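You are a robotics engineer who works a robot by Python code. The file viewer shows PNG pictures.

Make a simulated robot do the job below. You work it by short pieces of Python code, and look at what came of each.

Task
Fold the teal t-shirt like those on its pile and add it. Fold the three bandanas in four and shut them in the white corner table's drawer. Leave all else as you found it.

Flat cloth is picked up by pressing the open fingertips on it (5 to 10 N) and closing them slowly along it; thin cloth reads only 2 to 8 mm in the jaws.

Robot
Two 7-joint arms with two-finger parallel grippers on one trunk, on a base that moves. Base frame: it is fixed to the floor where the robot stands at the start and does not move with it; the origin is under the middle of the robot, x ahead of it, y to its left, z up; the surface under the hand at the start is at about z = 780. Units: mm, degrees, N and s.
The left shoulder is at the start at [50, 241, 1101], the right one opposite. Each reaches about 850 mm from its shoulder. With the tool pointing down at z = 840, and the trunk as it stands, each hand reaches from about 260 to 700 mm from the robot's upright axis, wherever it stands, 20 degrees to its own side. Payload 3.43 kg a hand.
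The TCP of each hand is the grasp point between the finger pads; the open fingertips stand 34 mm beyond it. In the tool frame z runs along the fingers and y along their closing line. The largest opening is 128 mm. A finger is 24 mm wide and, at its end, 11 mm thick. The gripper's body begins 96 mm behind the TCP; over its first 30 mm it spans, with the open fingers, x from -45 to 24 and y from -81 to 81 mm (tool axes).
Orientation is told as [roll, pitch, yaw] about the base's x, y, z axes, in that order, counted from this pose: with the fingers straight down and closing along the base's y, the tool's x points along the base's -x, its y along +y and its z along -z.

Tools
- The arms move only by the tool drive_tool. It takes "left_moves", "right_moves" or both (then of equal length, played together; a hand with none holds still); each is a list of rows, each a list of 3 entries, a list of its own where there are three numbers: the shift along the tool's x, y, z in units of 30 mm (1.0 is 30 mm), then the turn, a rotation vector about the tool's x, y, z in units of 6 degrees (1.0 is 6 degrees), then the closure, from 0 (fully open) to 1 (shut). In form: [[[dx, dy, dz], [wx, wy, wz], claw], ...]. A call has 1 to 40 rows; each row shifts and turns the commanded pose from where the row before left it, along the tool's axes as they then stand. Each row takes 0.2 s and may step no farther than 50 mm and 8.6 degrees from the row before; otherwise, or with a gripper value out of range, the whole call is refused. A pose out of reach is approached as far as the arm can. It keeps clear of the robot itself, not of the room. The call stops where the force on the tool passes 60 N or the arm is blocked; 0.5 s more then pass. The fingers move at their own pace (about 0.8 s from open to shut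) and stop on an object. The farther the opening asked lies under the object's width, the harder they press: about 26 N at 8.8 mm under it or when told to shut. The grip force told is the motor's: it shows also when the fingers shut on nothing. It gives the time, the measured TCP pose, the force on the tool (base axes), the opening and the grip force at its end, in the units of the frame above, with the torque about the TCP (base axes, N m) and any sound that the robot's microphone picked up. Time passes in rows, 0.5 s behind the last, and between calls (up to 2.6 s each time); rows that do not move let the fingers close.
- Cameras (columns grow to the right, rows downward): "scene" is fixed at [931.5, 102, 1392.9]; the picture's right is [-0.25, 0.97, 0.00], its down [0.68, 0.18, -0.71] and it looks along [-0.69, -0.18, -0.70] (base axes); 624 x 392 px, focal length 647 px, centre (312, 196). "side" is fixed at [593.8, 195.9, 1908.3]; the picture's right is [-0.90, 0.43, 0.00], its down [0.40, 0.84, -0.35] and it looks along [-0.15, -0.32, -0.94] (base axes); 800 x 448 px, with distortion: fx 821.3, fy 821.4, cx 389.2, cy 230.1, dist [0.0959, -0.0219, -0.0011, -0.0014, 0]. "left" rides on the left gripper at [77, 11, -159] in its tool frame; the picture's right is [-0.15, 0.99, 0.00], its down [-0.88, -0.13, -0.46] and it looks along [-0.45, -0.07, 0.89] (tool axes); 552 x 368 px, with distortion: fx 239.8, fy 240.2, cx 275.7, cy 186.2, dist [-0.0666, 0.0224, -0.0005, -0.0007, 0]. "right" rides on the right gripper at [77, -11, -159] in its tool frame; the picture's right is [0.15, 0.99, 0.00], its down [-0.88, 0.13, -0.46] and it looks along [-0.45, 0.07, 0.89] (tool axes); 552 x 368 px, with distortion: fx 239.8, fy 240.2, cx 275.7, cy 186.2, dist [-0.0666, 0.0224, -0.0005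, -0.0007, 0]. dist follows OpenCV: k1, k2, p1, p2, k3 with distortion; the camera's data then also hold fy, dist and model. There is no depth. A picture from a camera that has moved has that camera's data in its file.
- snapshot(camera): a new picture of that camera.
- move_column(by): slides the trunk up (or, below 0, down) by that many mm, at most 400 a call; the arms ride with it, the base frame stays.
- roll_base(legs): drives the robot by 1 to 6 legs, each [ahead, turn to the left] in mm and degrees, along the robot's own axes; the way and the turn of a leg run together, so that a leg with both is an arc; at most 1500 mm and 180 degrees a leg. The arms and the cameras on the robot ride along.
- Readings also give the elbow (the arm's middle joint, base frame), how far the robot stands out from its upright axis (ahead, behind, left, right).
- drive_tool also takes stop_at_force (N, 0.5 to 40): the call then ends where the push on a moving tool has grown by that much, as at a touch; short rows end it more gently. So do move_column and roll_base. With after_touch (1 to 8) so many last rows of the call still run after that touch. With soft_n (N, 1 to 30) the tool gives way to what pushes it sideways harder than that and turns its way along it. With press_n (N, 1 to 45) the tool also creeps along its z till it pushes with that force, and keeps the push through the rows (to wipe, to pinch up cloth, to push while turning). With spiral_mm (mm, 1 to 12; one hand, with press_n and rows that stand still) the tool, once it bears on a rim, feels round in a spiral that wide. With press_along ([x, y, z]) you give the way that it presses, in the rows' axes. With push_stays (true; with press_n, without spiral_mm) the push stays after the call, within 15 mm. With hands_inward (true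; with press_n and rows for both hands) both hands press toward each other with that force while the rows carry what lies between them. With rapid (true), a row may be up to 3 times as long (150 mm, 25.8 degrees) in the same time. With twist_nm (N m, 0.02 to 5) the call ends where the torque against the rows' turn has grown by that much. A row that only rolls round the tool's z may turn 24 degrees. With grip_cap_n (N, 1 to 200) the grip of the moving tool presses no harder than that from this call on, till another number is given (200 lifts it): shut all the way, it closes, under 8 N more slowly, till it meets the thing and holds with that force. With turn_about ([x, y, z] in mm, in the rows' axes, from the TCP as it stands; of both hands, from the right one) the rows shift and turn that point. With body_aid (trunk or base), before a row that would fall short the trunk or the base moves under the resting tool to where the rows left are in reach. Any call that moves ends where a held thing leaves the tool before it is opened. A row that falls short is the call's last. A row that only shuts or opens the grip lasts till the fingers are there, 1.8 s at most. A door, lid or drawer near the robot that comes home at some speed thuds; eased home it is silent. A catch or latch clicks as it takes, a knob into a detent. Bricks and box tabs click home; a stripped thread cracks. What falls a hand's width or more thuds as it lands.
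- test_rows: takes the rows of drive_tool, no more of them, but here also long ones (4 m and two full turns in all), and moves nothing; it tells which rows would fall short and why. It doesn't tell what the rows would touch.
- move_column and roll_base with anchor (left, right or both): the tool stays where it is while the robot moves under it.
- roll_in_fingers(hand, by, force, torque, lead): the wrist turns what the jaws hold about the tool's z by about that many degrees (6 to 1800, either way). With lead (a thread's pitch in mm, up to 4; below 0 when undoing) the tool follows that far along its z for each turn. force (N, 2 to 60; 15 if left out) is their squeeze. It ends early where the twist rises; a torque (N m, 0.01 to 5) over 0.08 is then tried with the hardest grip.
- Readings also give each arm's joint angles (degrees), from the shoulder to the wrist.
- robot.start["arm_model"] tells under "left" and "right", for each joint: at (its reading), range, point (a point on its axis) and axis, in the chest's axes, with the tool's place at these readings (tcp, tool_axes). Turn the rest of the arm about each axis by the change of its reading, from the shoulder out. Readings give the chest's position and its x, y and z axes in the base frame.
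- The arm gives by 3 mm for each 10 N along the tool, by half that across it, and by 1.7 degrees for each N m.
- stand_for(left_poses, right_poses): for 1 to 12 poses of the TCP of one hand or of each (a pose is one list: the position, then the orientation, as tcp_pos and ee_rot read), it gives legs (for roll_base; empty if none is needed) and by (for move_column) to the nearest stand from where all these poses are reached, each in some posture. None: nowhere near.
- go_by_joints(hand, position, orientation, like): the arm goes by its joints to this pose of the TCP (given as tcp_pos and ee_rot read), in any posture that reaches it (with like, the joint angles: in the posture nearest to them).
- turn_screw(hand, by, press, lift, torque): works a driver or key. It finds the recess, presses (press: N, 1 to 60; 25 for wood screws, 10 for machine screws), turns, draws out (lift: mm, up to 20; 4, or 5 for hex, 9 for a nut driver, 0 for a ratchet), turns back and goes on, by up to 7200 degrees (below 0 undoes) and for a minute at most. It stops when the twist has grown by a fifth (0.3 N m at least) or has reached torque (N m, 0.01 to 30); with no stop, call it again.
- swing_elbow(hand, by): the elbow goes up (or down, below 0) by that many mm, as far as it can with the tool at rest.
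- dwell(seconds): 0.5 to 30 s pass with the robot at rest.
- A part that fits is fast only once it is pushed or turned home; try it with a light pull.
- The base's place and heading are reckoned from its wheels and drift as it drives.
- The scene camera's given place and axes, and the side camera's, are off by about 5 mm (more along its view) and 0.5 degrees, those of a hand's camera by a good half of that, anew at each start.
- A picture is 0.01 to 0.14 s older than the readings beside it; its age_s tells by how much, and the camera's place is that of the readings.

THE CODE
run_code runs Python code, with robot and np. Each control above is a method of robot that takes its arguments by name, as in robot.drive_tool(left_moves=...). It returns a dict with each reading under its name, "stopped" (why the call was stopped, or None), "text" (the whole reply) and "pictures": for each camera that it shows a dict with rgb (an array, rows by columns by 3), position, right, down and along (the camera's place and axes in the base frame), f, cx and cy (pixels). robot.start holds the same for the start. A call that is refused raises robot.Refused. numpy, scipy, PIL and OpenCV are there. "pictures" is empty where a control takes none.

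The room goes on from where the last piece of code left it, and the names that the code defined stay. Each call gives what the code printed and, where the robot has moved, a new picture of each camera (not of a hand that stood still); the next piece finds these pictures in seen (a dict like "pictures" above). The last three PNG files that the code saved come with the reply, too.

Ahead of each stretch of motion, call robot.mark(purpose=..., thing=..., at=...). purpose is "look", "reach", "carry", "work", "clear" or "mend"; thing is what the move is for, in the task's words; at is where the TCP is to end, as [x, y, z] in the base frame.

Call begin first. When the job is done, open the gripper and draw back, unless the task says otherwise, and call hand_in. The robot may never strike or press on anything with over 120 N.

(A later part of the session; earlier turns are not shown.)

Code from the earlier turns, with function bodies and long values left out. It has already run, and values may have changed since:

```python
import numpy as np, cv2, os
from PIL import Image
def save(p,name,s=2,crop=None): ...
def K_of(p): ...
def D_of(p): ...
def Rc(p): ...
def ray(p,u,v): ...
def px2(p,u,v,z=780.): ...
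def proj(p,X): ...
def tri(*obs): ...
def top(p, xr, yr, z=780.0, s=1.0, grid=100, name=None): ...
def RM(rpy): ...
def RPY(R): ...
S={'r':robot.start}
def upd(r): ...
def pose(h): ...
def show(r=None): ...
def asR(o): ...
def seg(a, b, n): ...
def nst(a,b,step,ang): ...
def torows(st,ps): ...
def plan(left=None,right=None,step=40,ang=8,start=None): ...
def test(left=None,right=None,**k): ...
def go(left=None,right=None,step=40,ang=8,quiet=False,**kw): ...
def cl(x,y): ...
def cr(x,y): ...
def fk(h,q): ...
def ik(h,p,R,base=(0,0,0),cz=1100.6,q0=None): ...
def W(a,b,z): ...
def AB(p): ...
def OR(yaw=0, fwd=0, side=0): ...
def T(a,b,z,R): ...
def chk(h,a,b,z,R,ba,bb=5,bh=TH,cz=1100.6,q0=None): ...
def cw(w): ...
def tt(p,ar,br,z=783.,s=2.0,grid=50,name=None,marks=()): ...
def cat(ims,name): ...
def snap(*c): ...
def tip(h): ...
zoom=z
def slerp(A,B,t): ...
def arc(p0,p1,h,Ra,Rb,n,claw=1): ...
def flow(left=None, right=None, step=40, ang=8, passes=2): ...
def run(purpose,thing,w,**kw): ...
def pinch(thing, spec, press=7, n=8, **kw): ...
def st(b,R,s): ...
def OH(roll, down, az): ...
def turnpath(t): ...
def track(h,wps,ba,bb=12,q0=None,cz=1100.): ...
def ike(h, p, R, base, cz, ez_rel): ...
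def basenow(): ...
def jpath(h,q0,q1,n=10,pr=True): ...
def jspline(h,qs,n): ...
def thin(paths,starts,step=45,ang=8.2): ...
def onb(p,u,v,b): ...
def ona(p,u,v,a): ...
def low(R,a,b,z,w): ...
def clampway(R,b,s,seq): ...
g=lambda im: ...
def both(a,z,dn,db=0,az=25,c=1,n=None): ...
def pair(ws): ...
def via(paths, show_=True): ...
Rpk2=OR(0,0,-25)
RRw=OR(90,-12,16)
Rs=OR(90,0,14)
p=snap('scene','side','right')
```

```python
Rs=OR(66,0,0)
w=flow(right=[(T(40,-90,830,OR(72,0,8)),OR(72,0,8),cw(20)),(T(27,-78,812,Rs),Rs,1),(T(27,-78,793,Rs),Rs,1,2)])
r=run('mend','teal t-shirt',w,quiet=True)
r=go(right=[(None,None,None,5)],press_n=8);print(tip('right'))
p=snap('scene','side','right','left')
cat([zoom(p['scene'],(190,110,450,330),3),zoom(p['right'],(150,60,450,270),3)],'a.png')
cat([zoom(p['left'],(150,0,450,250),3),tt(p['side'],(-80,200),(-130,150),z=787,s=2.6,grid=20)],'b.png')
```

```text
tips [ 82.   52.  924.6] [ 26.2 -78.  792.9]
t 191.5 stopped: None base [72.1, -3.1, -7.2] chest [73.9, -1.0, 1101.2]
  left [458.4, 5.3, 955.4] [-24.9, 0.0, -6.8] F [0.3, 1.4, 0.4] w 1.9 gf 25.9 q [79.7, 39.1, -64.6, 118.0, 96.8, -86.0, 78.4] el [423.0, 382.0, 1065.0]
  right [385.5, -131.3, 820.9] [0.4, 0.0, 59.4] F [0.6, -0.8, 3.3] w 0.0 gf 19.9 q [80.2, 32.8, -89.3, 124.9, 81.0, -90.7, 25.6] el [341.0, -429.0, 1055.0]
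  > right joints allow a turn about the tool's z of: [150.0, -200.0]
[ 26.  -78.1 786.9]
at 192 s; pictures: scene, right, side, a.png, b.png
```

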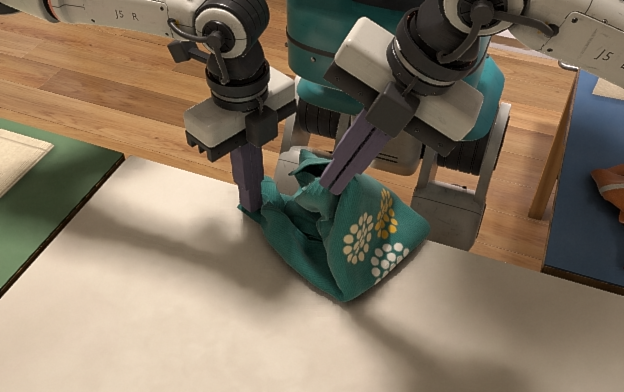

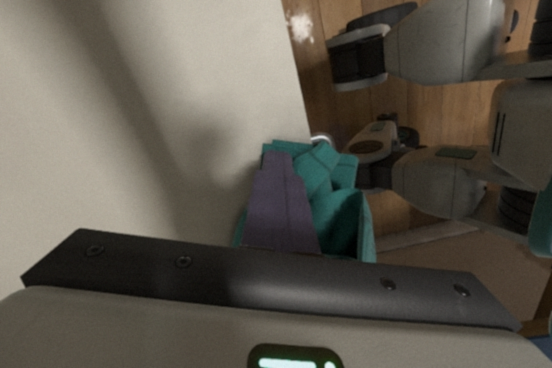

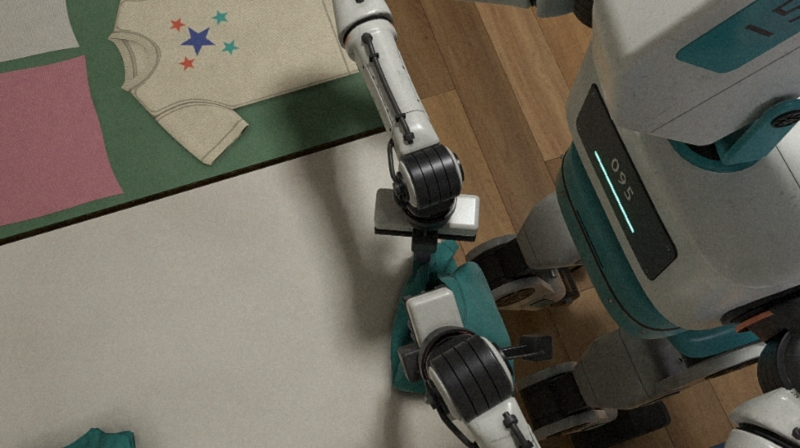

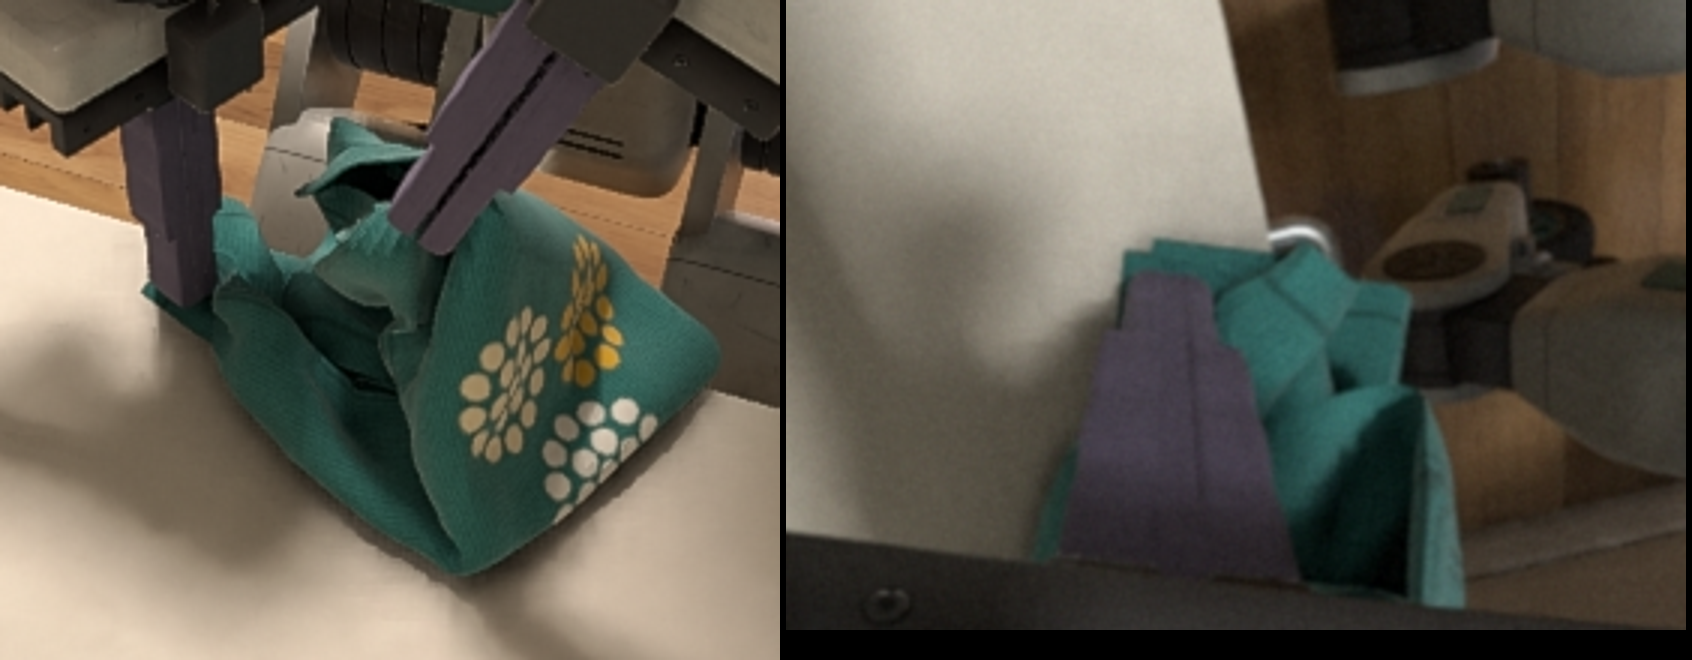

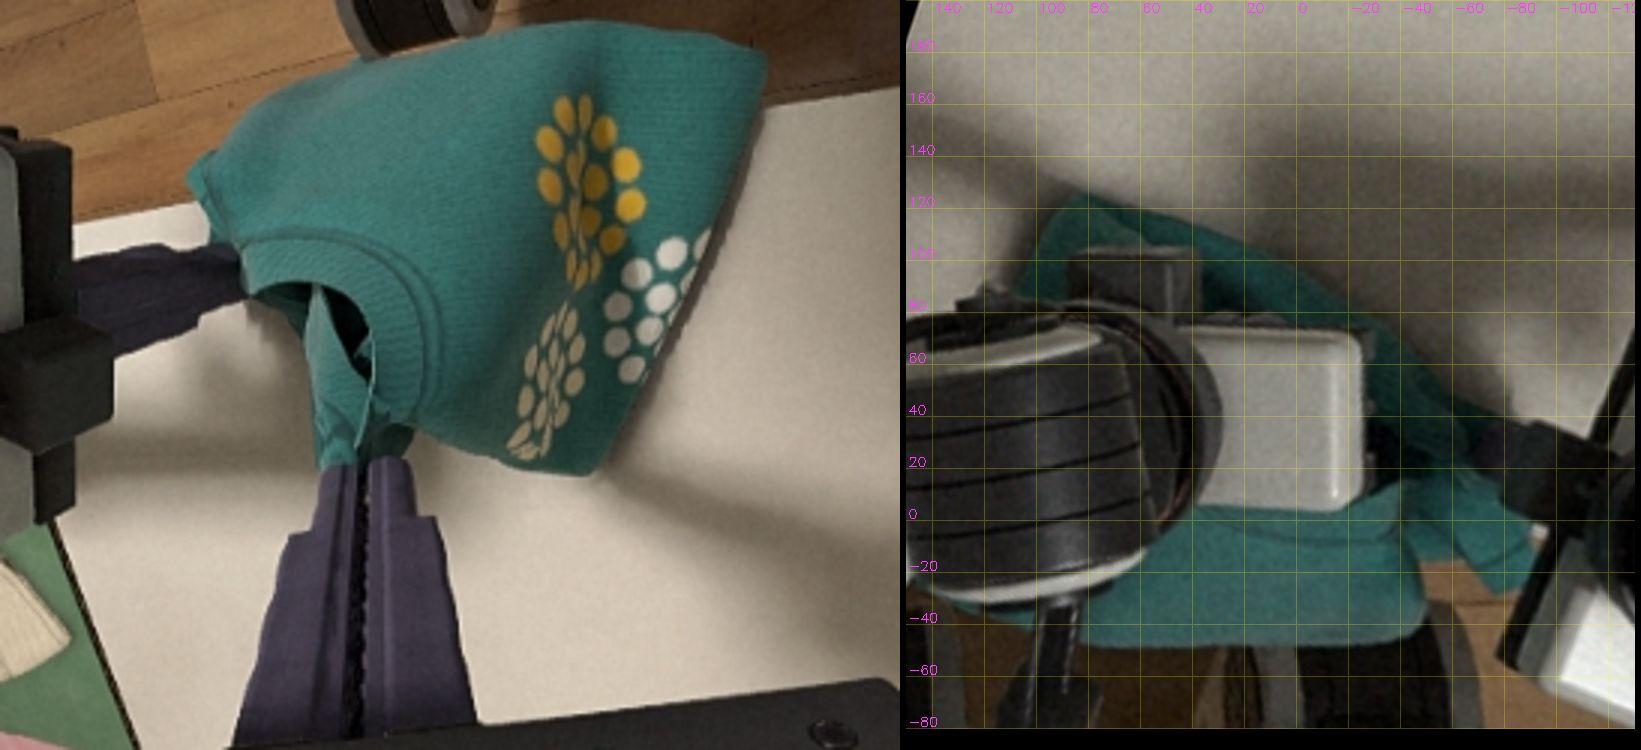

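```python
zz=tip('right')[2]-2.5;Rs2=OR(90)
r=run('mend','teal t-shirt',dict(left=[None,(T(125,50,925,Rpk2),Rpk2,1,6),(T(215,40,925,Rpk2),Rpk2,1,6)],right=[(T(26,-78,zz,Rs),Rs,1,2),(T(120,-100,zz,OR(82)),OR(82),1,6),(T(220,-150,zz,Rs2),Rs2,1,6)]))
p=snap('scene','side','right','left')
cat([zoom(p['scene'],(100,150,400,392),3),tt(p['side'],(-30,300),(-240,150),z=787,s=2.3,grid=20)],'a.png')
```

```text
t 194.8 stopped: None base [72.1, -3.1, -7.2] chest [73.7, -0.9, 1101.4]
  left [589.0, -22.9, 955.5] [-25.3, -0.2, -6.9] F [-1.4, -0.9, 0.4] w 1.9 gf 25.7 q [82.8, 26.7, -66.7, 84.5, 95.2, -87.9, 57.3] el [450.0, 319.0, 1073.0]
  right [569.0, -227.7, 819.0] [0.0, 0.1, 82.7] F [-2.3, 0.7, -0.3] w 0.0 gf 19.3 q [83.2, 32.2, -88.4, 84.6, 84.4, -87.6, -37.3] el [345.0, -427.0, 1070.0]
  > left joints allow a turn about the tool's z of: [230.0, -110.0]
  > right joints allow a turn about the tool's z of: [210.0, -130.0]
tips [215.1  39.7 924.8] [ 220.1 -151.6  785. ]
at 195 s; pictures: scene, right, left, side, a.png
```

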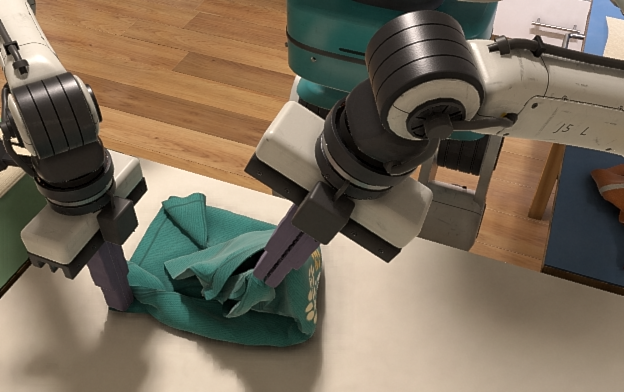

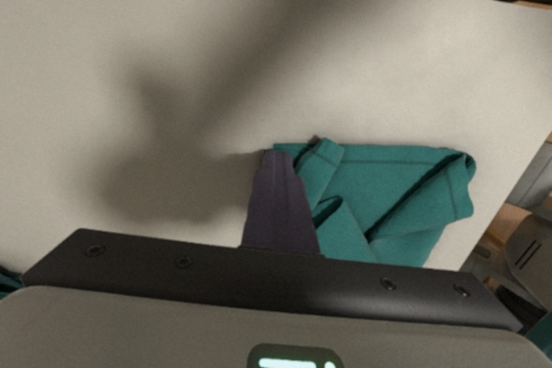

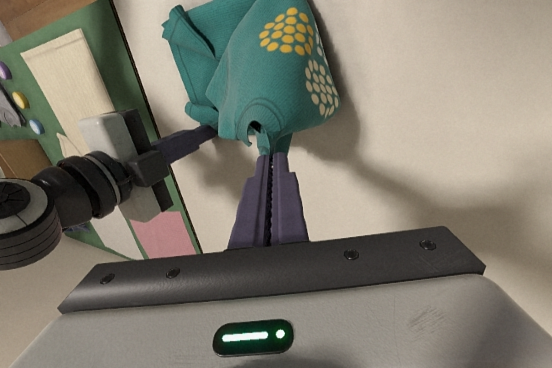

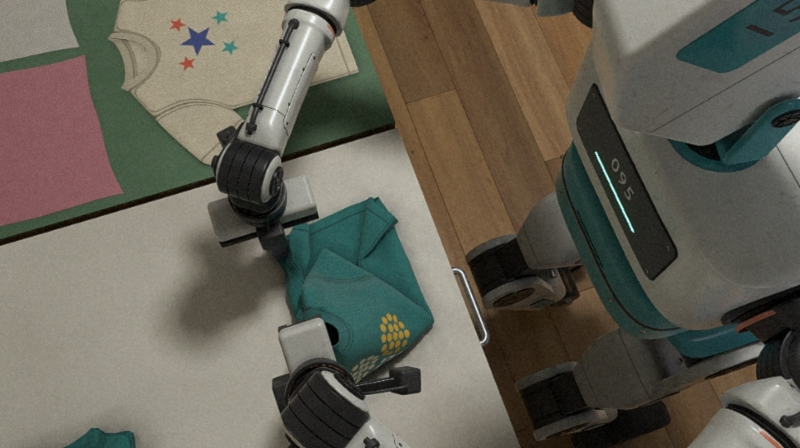

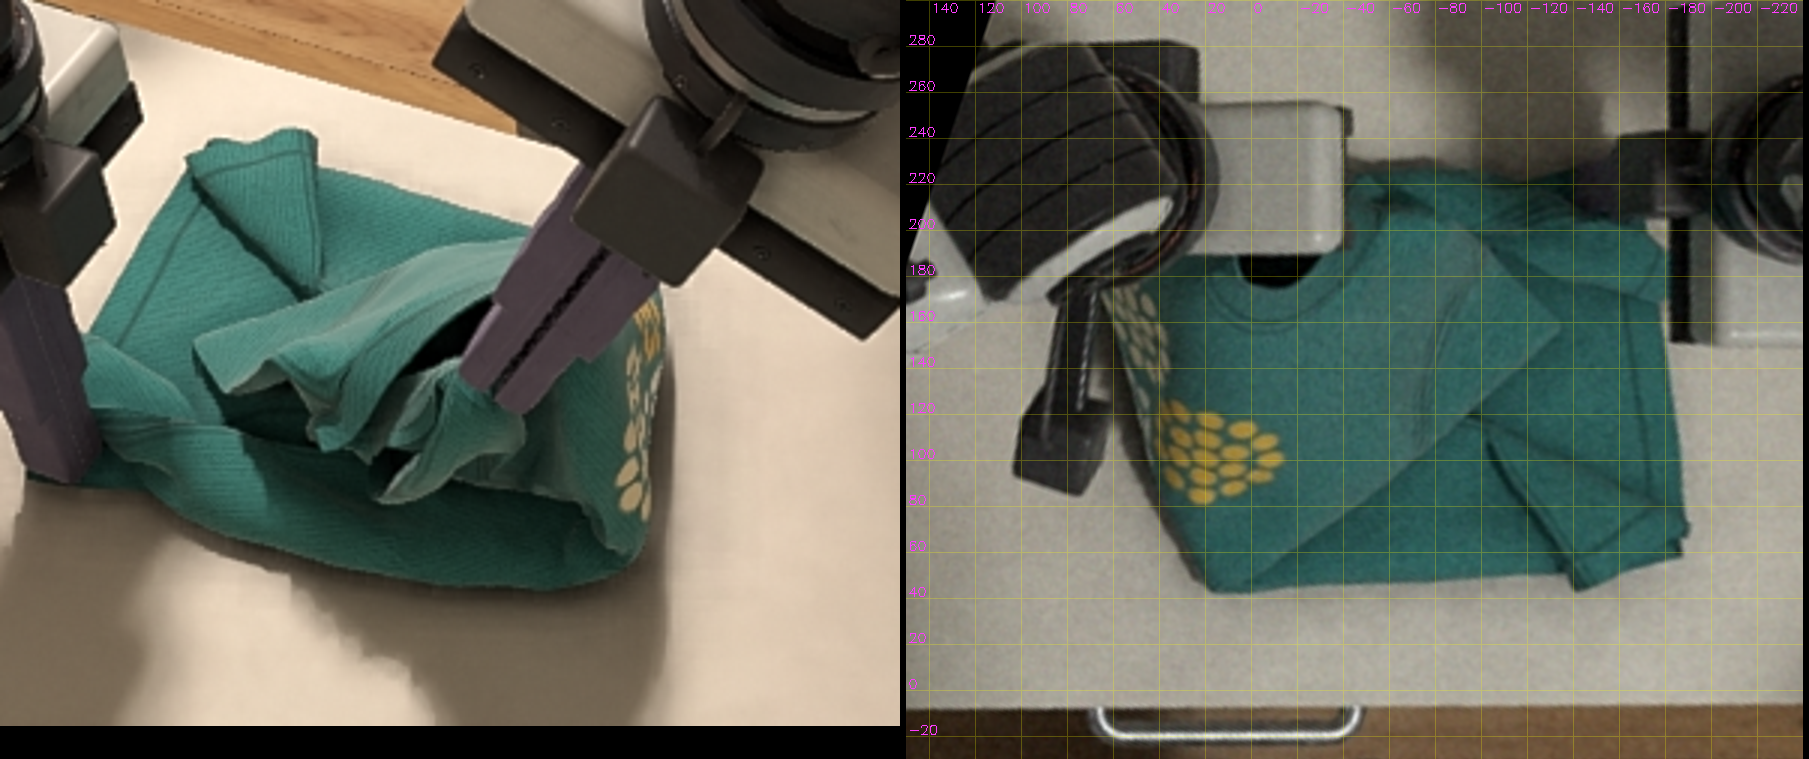

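```python
zz=tip('right')[2]-1.8;Rpk3=OR(0,0,-30)
r=run('mend','teal t-shirt',dict(left=[(T(205,75,930,Rpk2),Rpk2,1,3),(T(198,125,905,Rpk2),Rpk2,1,4),(T(198,162,855,Rpk3),Rpk3,1,4),(T(200,176,812,Rpk3),Rpk3,1,4)],
   right=[(T(221,-160,zz,Rs2),Rs2,1,3),(T(222,-180,zz,Rs2),Rs2,1,4),(T(222,-195,zz,Rs2),Rs2,1,4),(T(222,-198,zz,Rs2),Rs2,1,4)]))
p=snap('scene','side','right','left')
cat([zoom(p['scene'],(60,150,480,392),3)],'a.png')
cat([tt(p['side'],(-10,300),(-260,200),z=787,s=2.1,grid=20),tt(p['left'],(-10,300),(-100,300),z=790,s=2.1,grid=20)],'b.png')
```

```text
t 199.2 stopped: None base [72.1, -3.1, -7.2] chest [73.7, -0.8, 1101.8]
  left [591.5, 117.6, 841.4] [-30.0, 0.1, -6.9] F [0.1, 0.0, 1.2] w 1.9 gf 25.8 q [64.8, 49.2, -63.9, 91.0, 97.8, -78.4, 36.2] el [379.0, 429.1, 1018.0]
  right [565.1, -271.8, 818.1] [-0.2, 0.0, 83.2] F [0.0, 2.2, 4.0] w 0.0 gf 19.9 q [82.6, 38.1, -87.6, 85.9, 84.3, -87.2, -42.5] el [324.0, -452.0, 1070.0]
  > left joints allow a turn about the tool's z of: [200.0, -140.0]
  > right joints allow a turn about the tool's z of: [210.0, -130.0]
tips [200.3 177.  812. ] [ 221.7 -195.8  784.1]
at 199 s; pictures: scene, right, left, side, a.png, b.png
```

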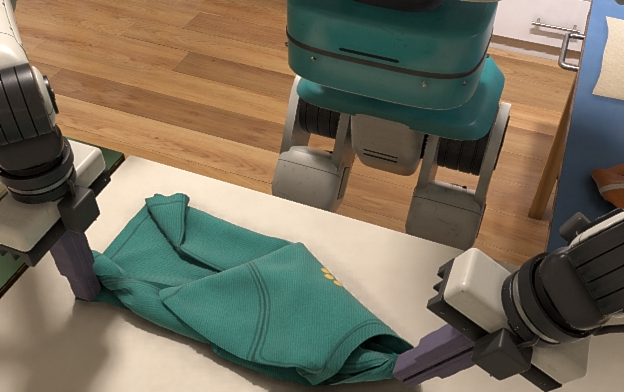

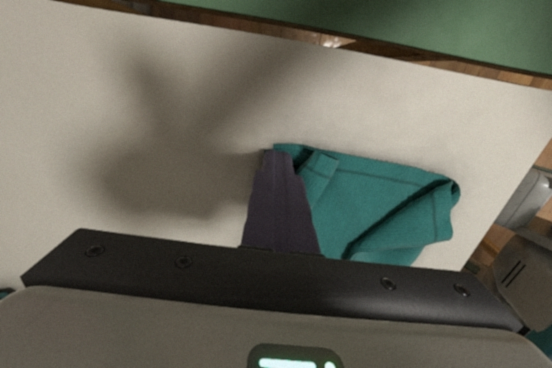

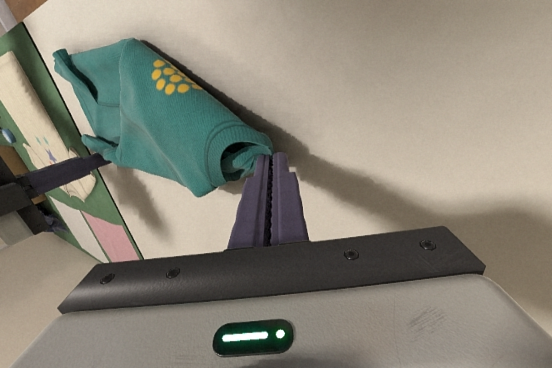

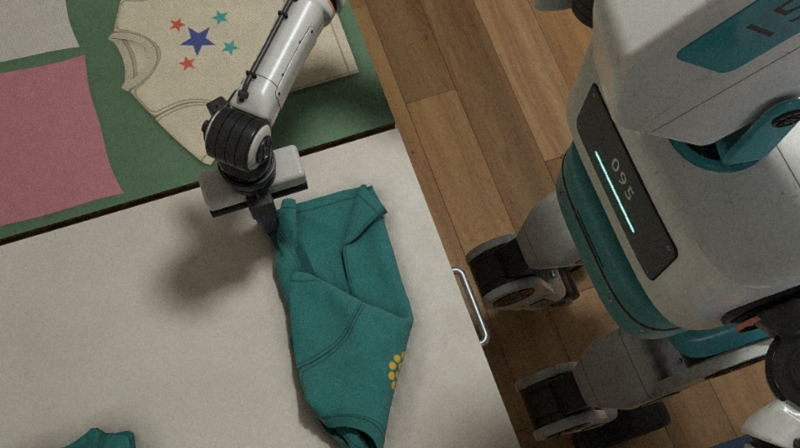

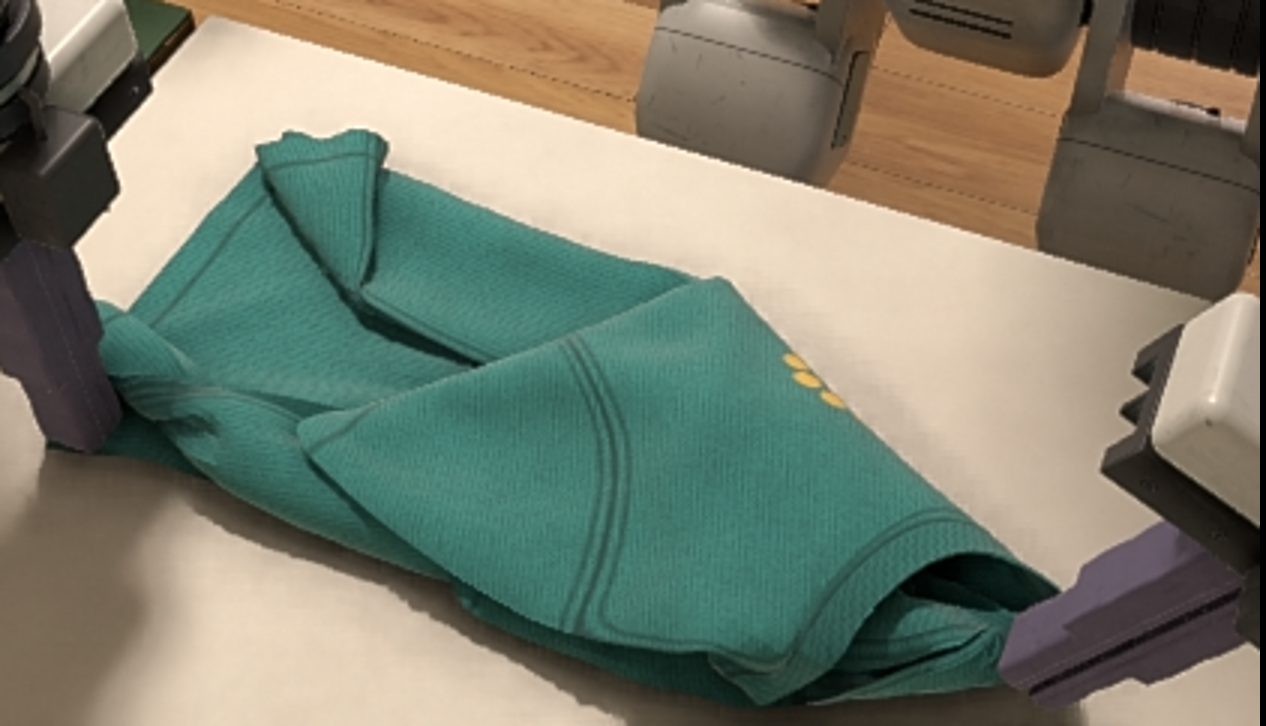

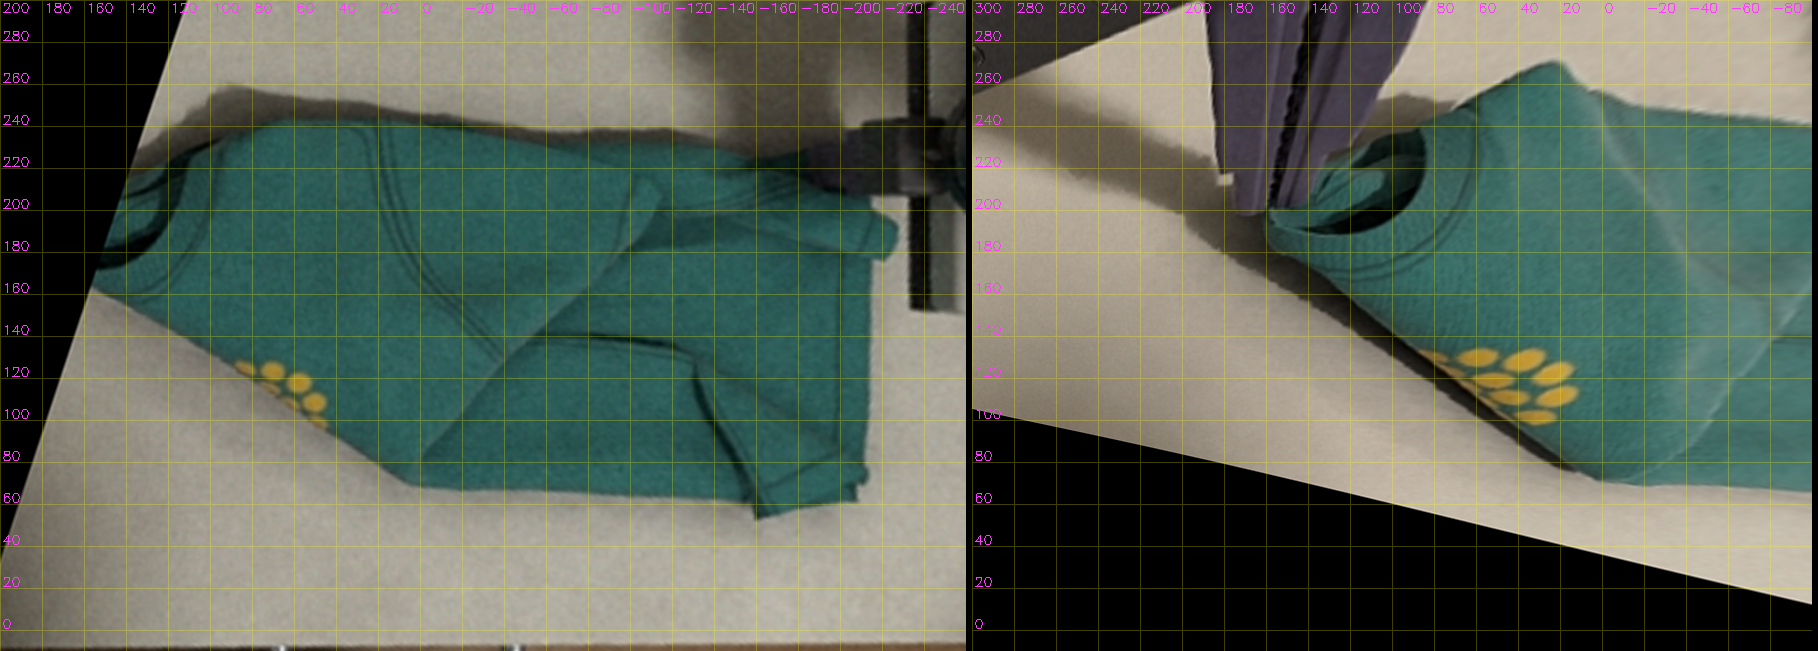

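```python
RLa=OR(90,0,0)
w=flow(left=[(T(200,177,802,Rpk3),Rpk3,1,1),(T(200,179,802,Rpk3),Rpk3,cw(24),3),(T(200,185,815,Rpk3),Rpk3,cw(28),1),(T(205,190,880,OR(15,0,-18)),OR(15,0,-18),cw(28)),(T(216,40,865,RLa),RLa,cw(28))],
       right=[None,None,(T(222,-198,810,Rs2),Rs2,1,1),(T(222,-205,880,OR(75)),OR(75),cw(28)),(T(200,-200,900,OR(10)),OR(10),cw(28))],passes=1)
r=run('mend','teal t-shirt',w)
p=snap('scene','side','right','left')
cat([tt(p['side'],(20,300),(-240,200),z=795,s=2.1,grid=20),tt(p['left'],(20,300),(-150,250),z=800,s=2.1,grid=20)],'b.png')
cat([zoom(p['left'],(100,0,500,260),3)],'a.png')
```

```text
t 203.3 stopped: None base [72.1, -3.1, -7.2] chest [74.1, -1.0, 1099.1]
  left [588.2, -37.5, 899.3] [0.1, -0.4, 82.8] F [-0.2, -0.6, 0.9] w 27.8 gf 0.1 q [86.6, 10.2, -77.8, 73.0, 83.2, -100.5, 151.8] el [464.0, 230.0, 1085.0]
  right [543.8, -275.0, 932.9] [0.0, 0.1, 2.9] F [-0.7, -1.1, -1.5] w 27.8 gf 0.0 q [94.6, 41.0, -83.9, 90.9, 93.7, -99.0, 40.4] el [315.0, -464.0, 1121.0]
  > left joints allow a turn about the tool's z of: [320.0, -20.0]
  > right joints allow a turn about the tool's z of: [130.0, -210.0]
tips [215.9  39.9 865.3] [ 200.8 -201.5  898.9]
at 203 s; pictures: scene, right, left, side, b.png, a.png
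```

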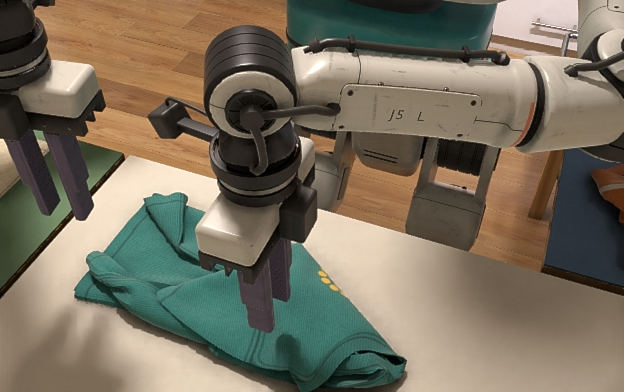

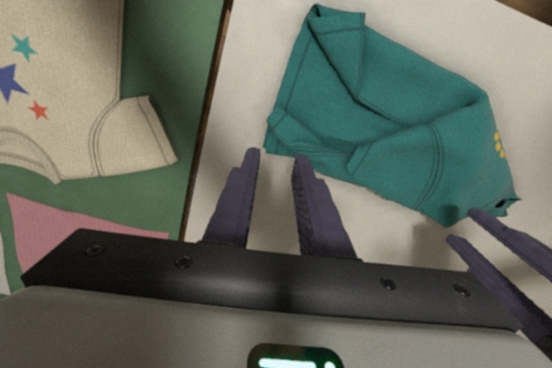

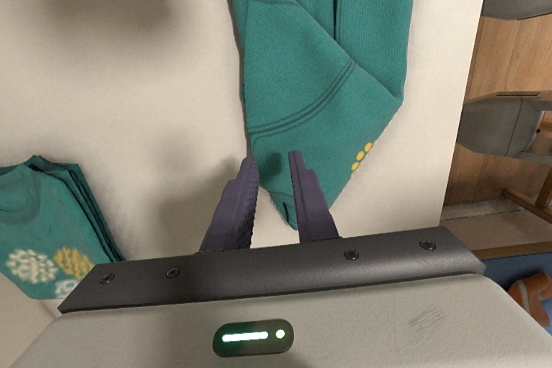

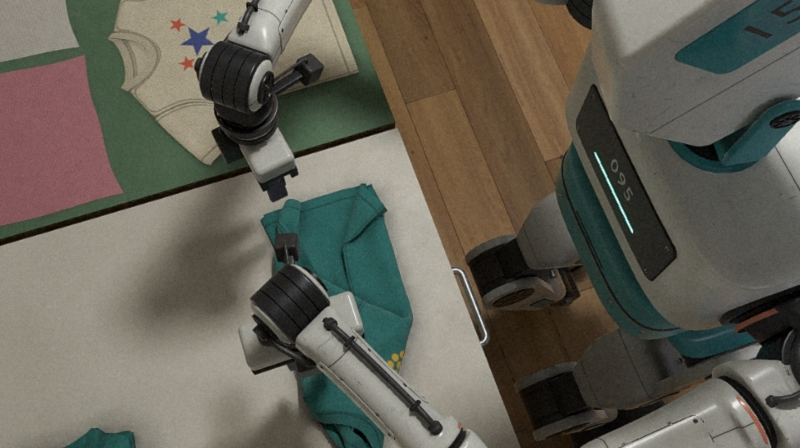

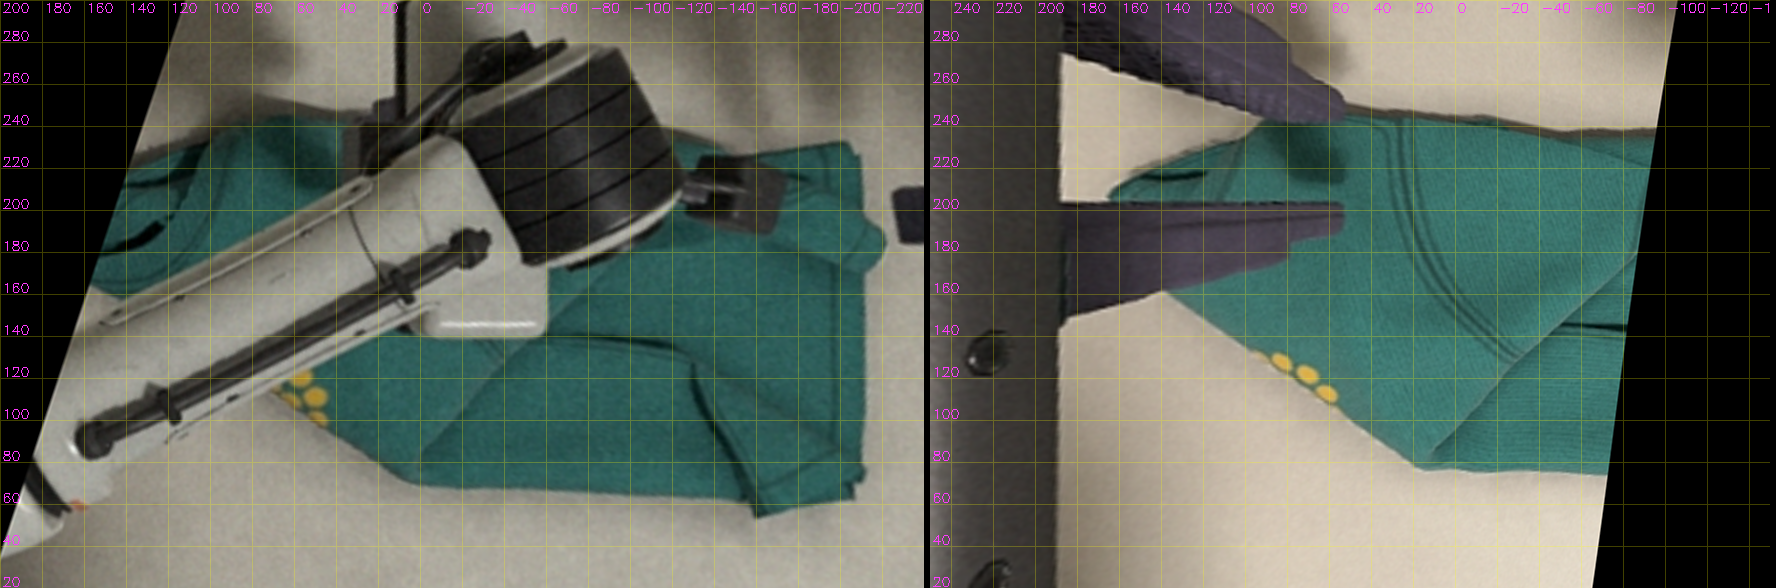

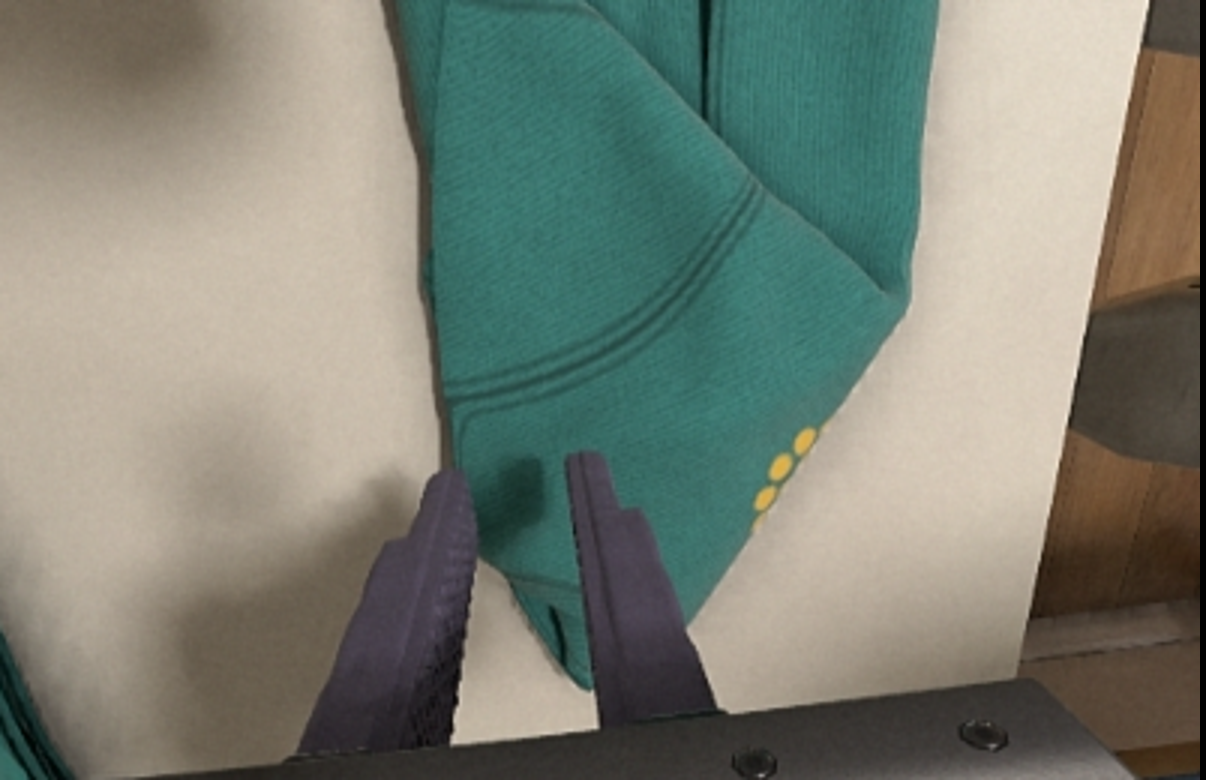

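```python
print(tip('left'),tip('right'))
```

```text
[215.9  39.9 865.3] [ 200.8 -201.5  898.9]
at 203 s; pictures: none, as the robot has not moved
```

```python
Q=snap('scene','side','left','right')
cat([tt(Q['side'],(-30,480),(-300,260),790,1.5),tt(Q['scene'],(-30,480),(-300,260),790,1.5)],'a.png')
cat([Q['left']['rgb'],Q['right']['rgb']],'b.png')
Image.fromarray(Q['scene']['rgb']).resize((1248,784),Image.BICUBIC).save('c.png')
print(S['r']['text'])
```

```text
time: 203.3
left_tcp_pos: [588.2, -37.5, 899.3]
left_ee_rot: [0.1, -0.4, 82.8]
left_ft_force: [-0.2, -0.6, 0.9]
left_wrist_torque: [0.17, 0.0, 0.08]
left_grip_width: 27.8
left_grasp_force: 0.1
left_joint angles: [86.6, 10.2, -77.8, 73.0, 83.2, -100.5, 151.8]
left_elbow: [464.0, 230.0, 1085.0]
right_tcp_pos: [543.8, -275.0, 932.9]
right_ee_rot: [0.0, 0.1, 2.9]
right_ft_force: [-0.7, -1.1, -1.5]
right_wrist_torque: [-0.24, -0.21, -0.01]
right_grip_width: 27.8
right_grasp_force: 0.0
right_joint angles: [94.6, 41.0, -83.9, 90.9, 93.7, -99.0, 40.4]
right_elbow: [315.0, -464.0, 1121.0]
left joints allow a turn about the tool's z of: [320.0, -20.0]
right joints allow a turn about the tool's z of: [130.0, -210.0]
trunk travel left (down, up): [-273.0, 128.0]
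robot x, y, heading: [72.1, -3.1, -7.2]
stands out: [580.0, 280.0, 340.0, 490.0]
chest position: [74.1, -1.0, 1099.1]
chest axes: [[0.9924, -0.1233, -0.0002], [0.1233, 0.9924, 0.0], [0.0002, 0.0, 1.0]]
at 203 s; pictures: a.png, b.png, c.png
```

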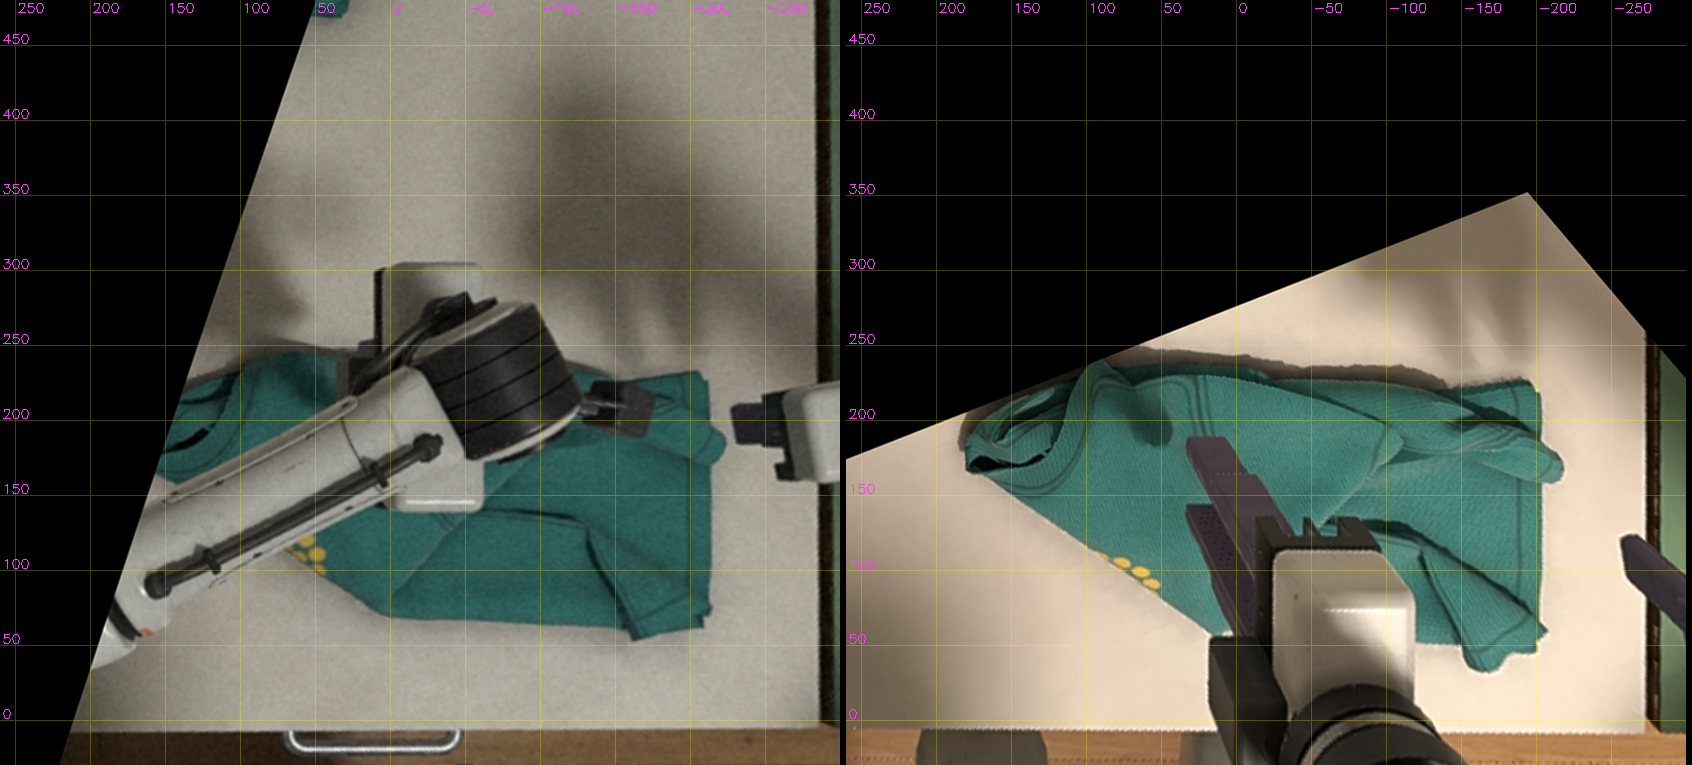

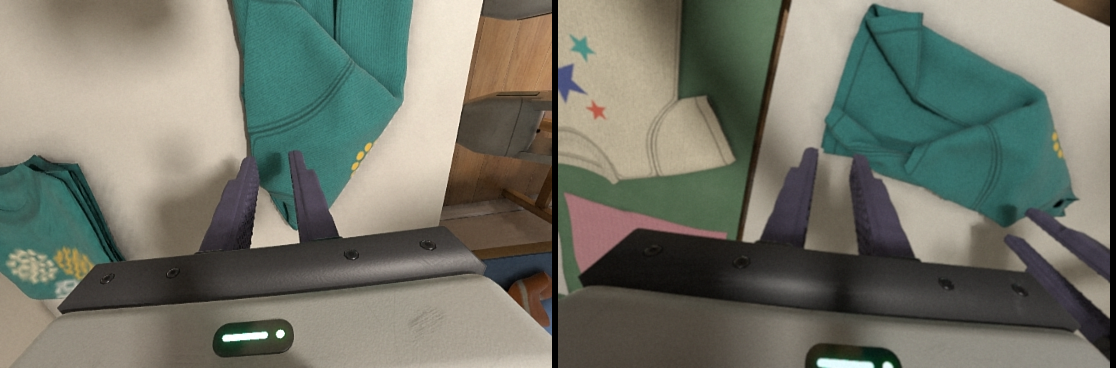

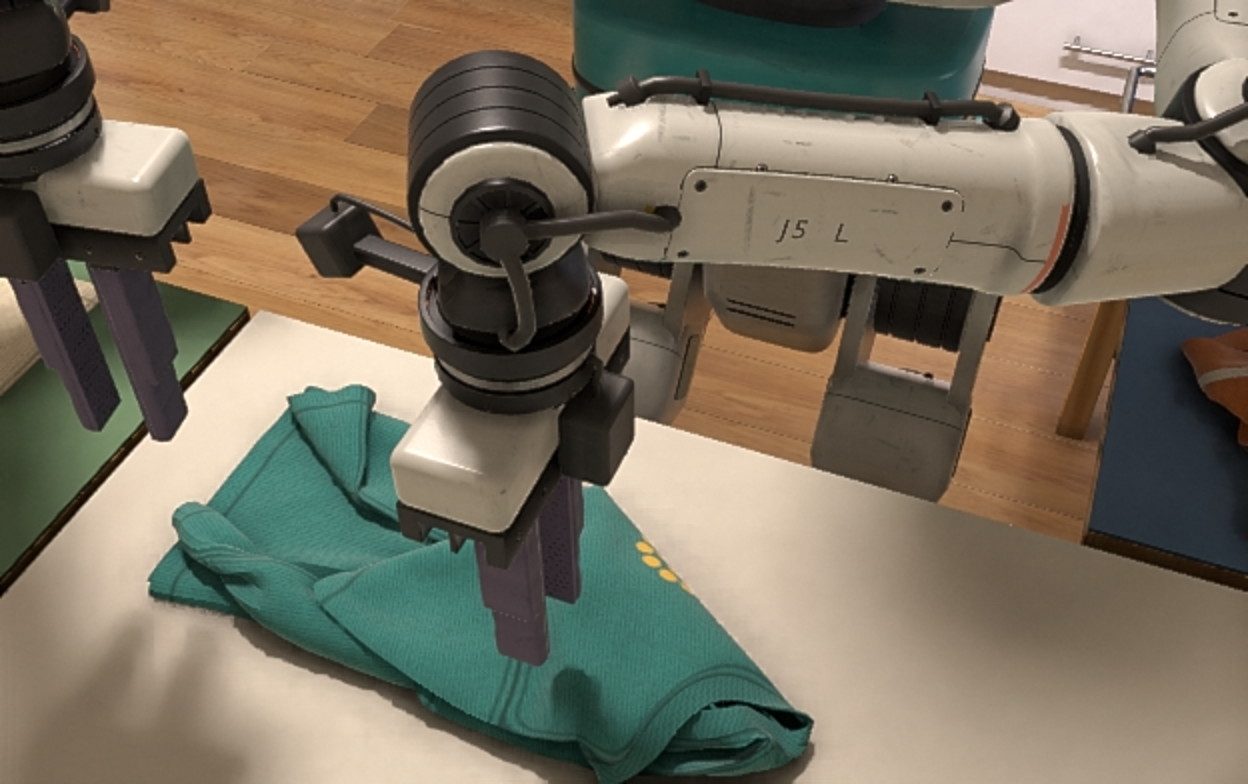

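```python
r=pinch('teal t-shirt',{'left':(220,25,803,RLa,np.zeros(3))},press=5,n=7)
```

```text
t 214.1 stopped: None base [72.1, -3.1, -7.2] chest [73.6, -0.9, 1099.1]
  left [589.8, -53.2, 822.0] [0.3, 0.3, 83.1] F [-0.8, 0.4, 5.1] w 4.5 gf 7.9 q [79.1, 7.8, -80.6, 69.4, 77.6, -93.5, 150.5] el [459.0, 217.0, 1044.0]
  right [543.3, -275.1, 933.2] [0.0, 0.0, 2.9] F [-1.1, -1.1, -1.4] w 27.8 gf 0.1 q [94.6, 41.0, -83.9, 91.0, 93.7, -99.0, 40.5] el [315.0, -464.0, 1121.0]
  > left joints allow a turn about the tool's z of: [320.0, -20.0]
tips [219.3  24.1 788. ] [ 200.4 -201.7  899.2]
at 214 s; pictures: scene, left, side
```

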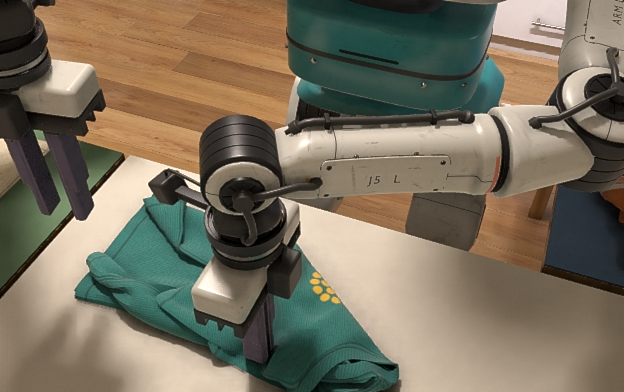

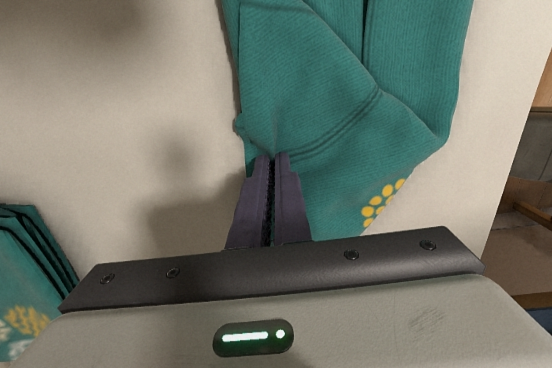

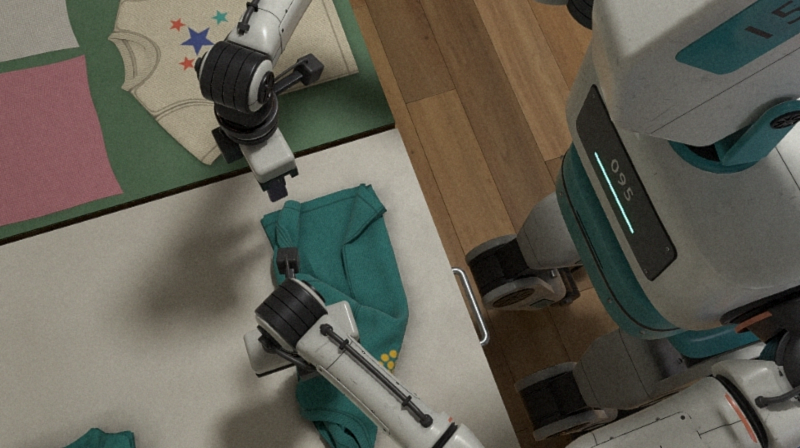

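```python
w=arc((219,24,790),(45,160,835),85,RLa,OR(0),14)
r=run('work','teal t-shirt',{'left':w})
Q=snap('scene','side','left','right')
cat([tt(Q['side'],(-100,400),(-300,300),790,1.4),tt(Q['scene'],(-100,400),(-300,300),790,1.4)],'a.png')
cat([Q['left']['rgb'],Q['right']['rgb']],'b.png')
Image.fromarray(Q['scene']['rgb']).resize((1248,784),Image.BICUBIC).save('c.png')
```

```text
t 217.4 stopped: None base [72.1, -3.1, -7.2] chest [73.9, -1.1, 1099.3]
  left [433.2, 103.3, 866.8] [-0.2, -0.1, -7.1] F [0.4, 0.1, 1.8] w 4.2 gf 7.5 q [83.5, 44.0, -82.2, 127.1, 88.2, -95.2, 82.6] el [412.0, 403.0, 1075.0]
  right [543.6, -275.1, 932.7] [0.0, 0.0, 2.9] F [-0.8, -0.6, -0.6] w 27.8 gf 0.1 q [94.9, 41.1, -84.5, 91.0, 93.9, -98.6, 40.5] el [314.0, -464.0, 1122.0]
  > left joints allow a turn about the tool's z of: [250.0, -90.0]
tips [ 45.  160.4 832.8] [ 200.7 -201.6  898.7]
at 217 s; pictures: scene, left, side, a.png, b.png, c.png
```

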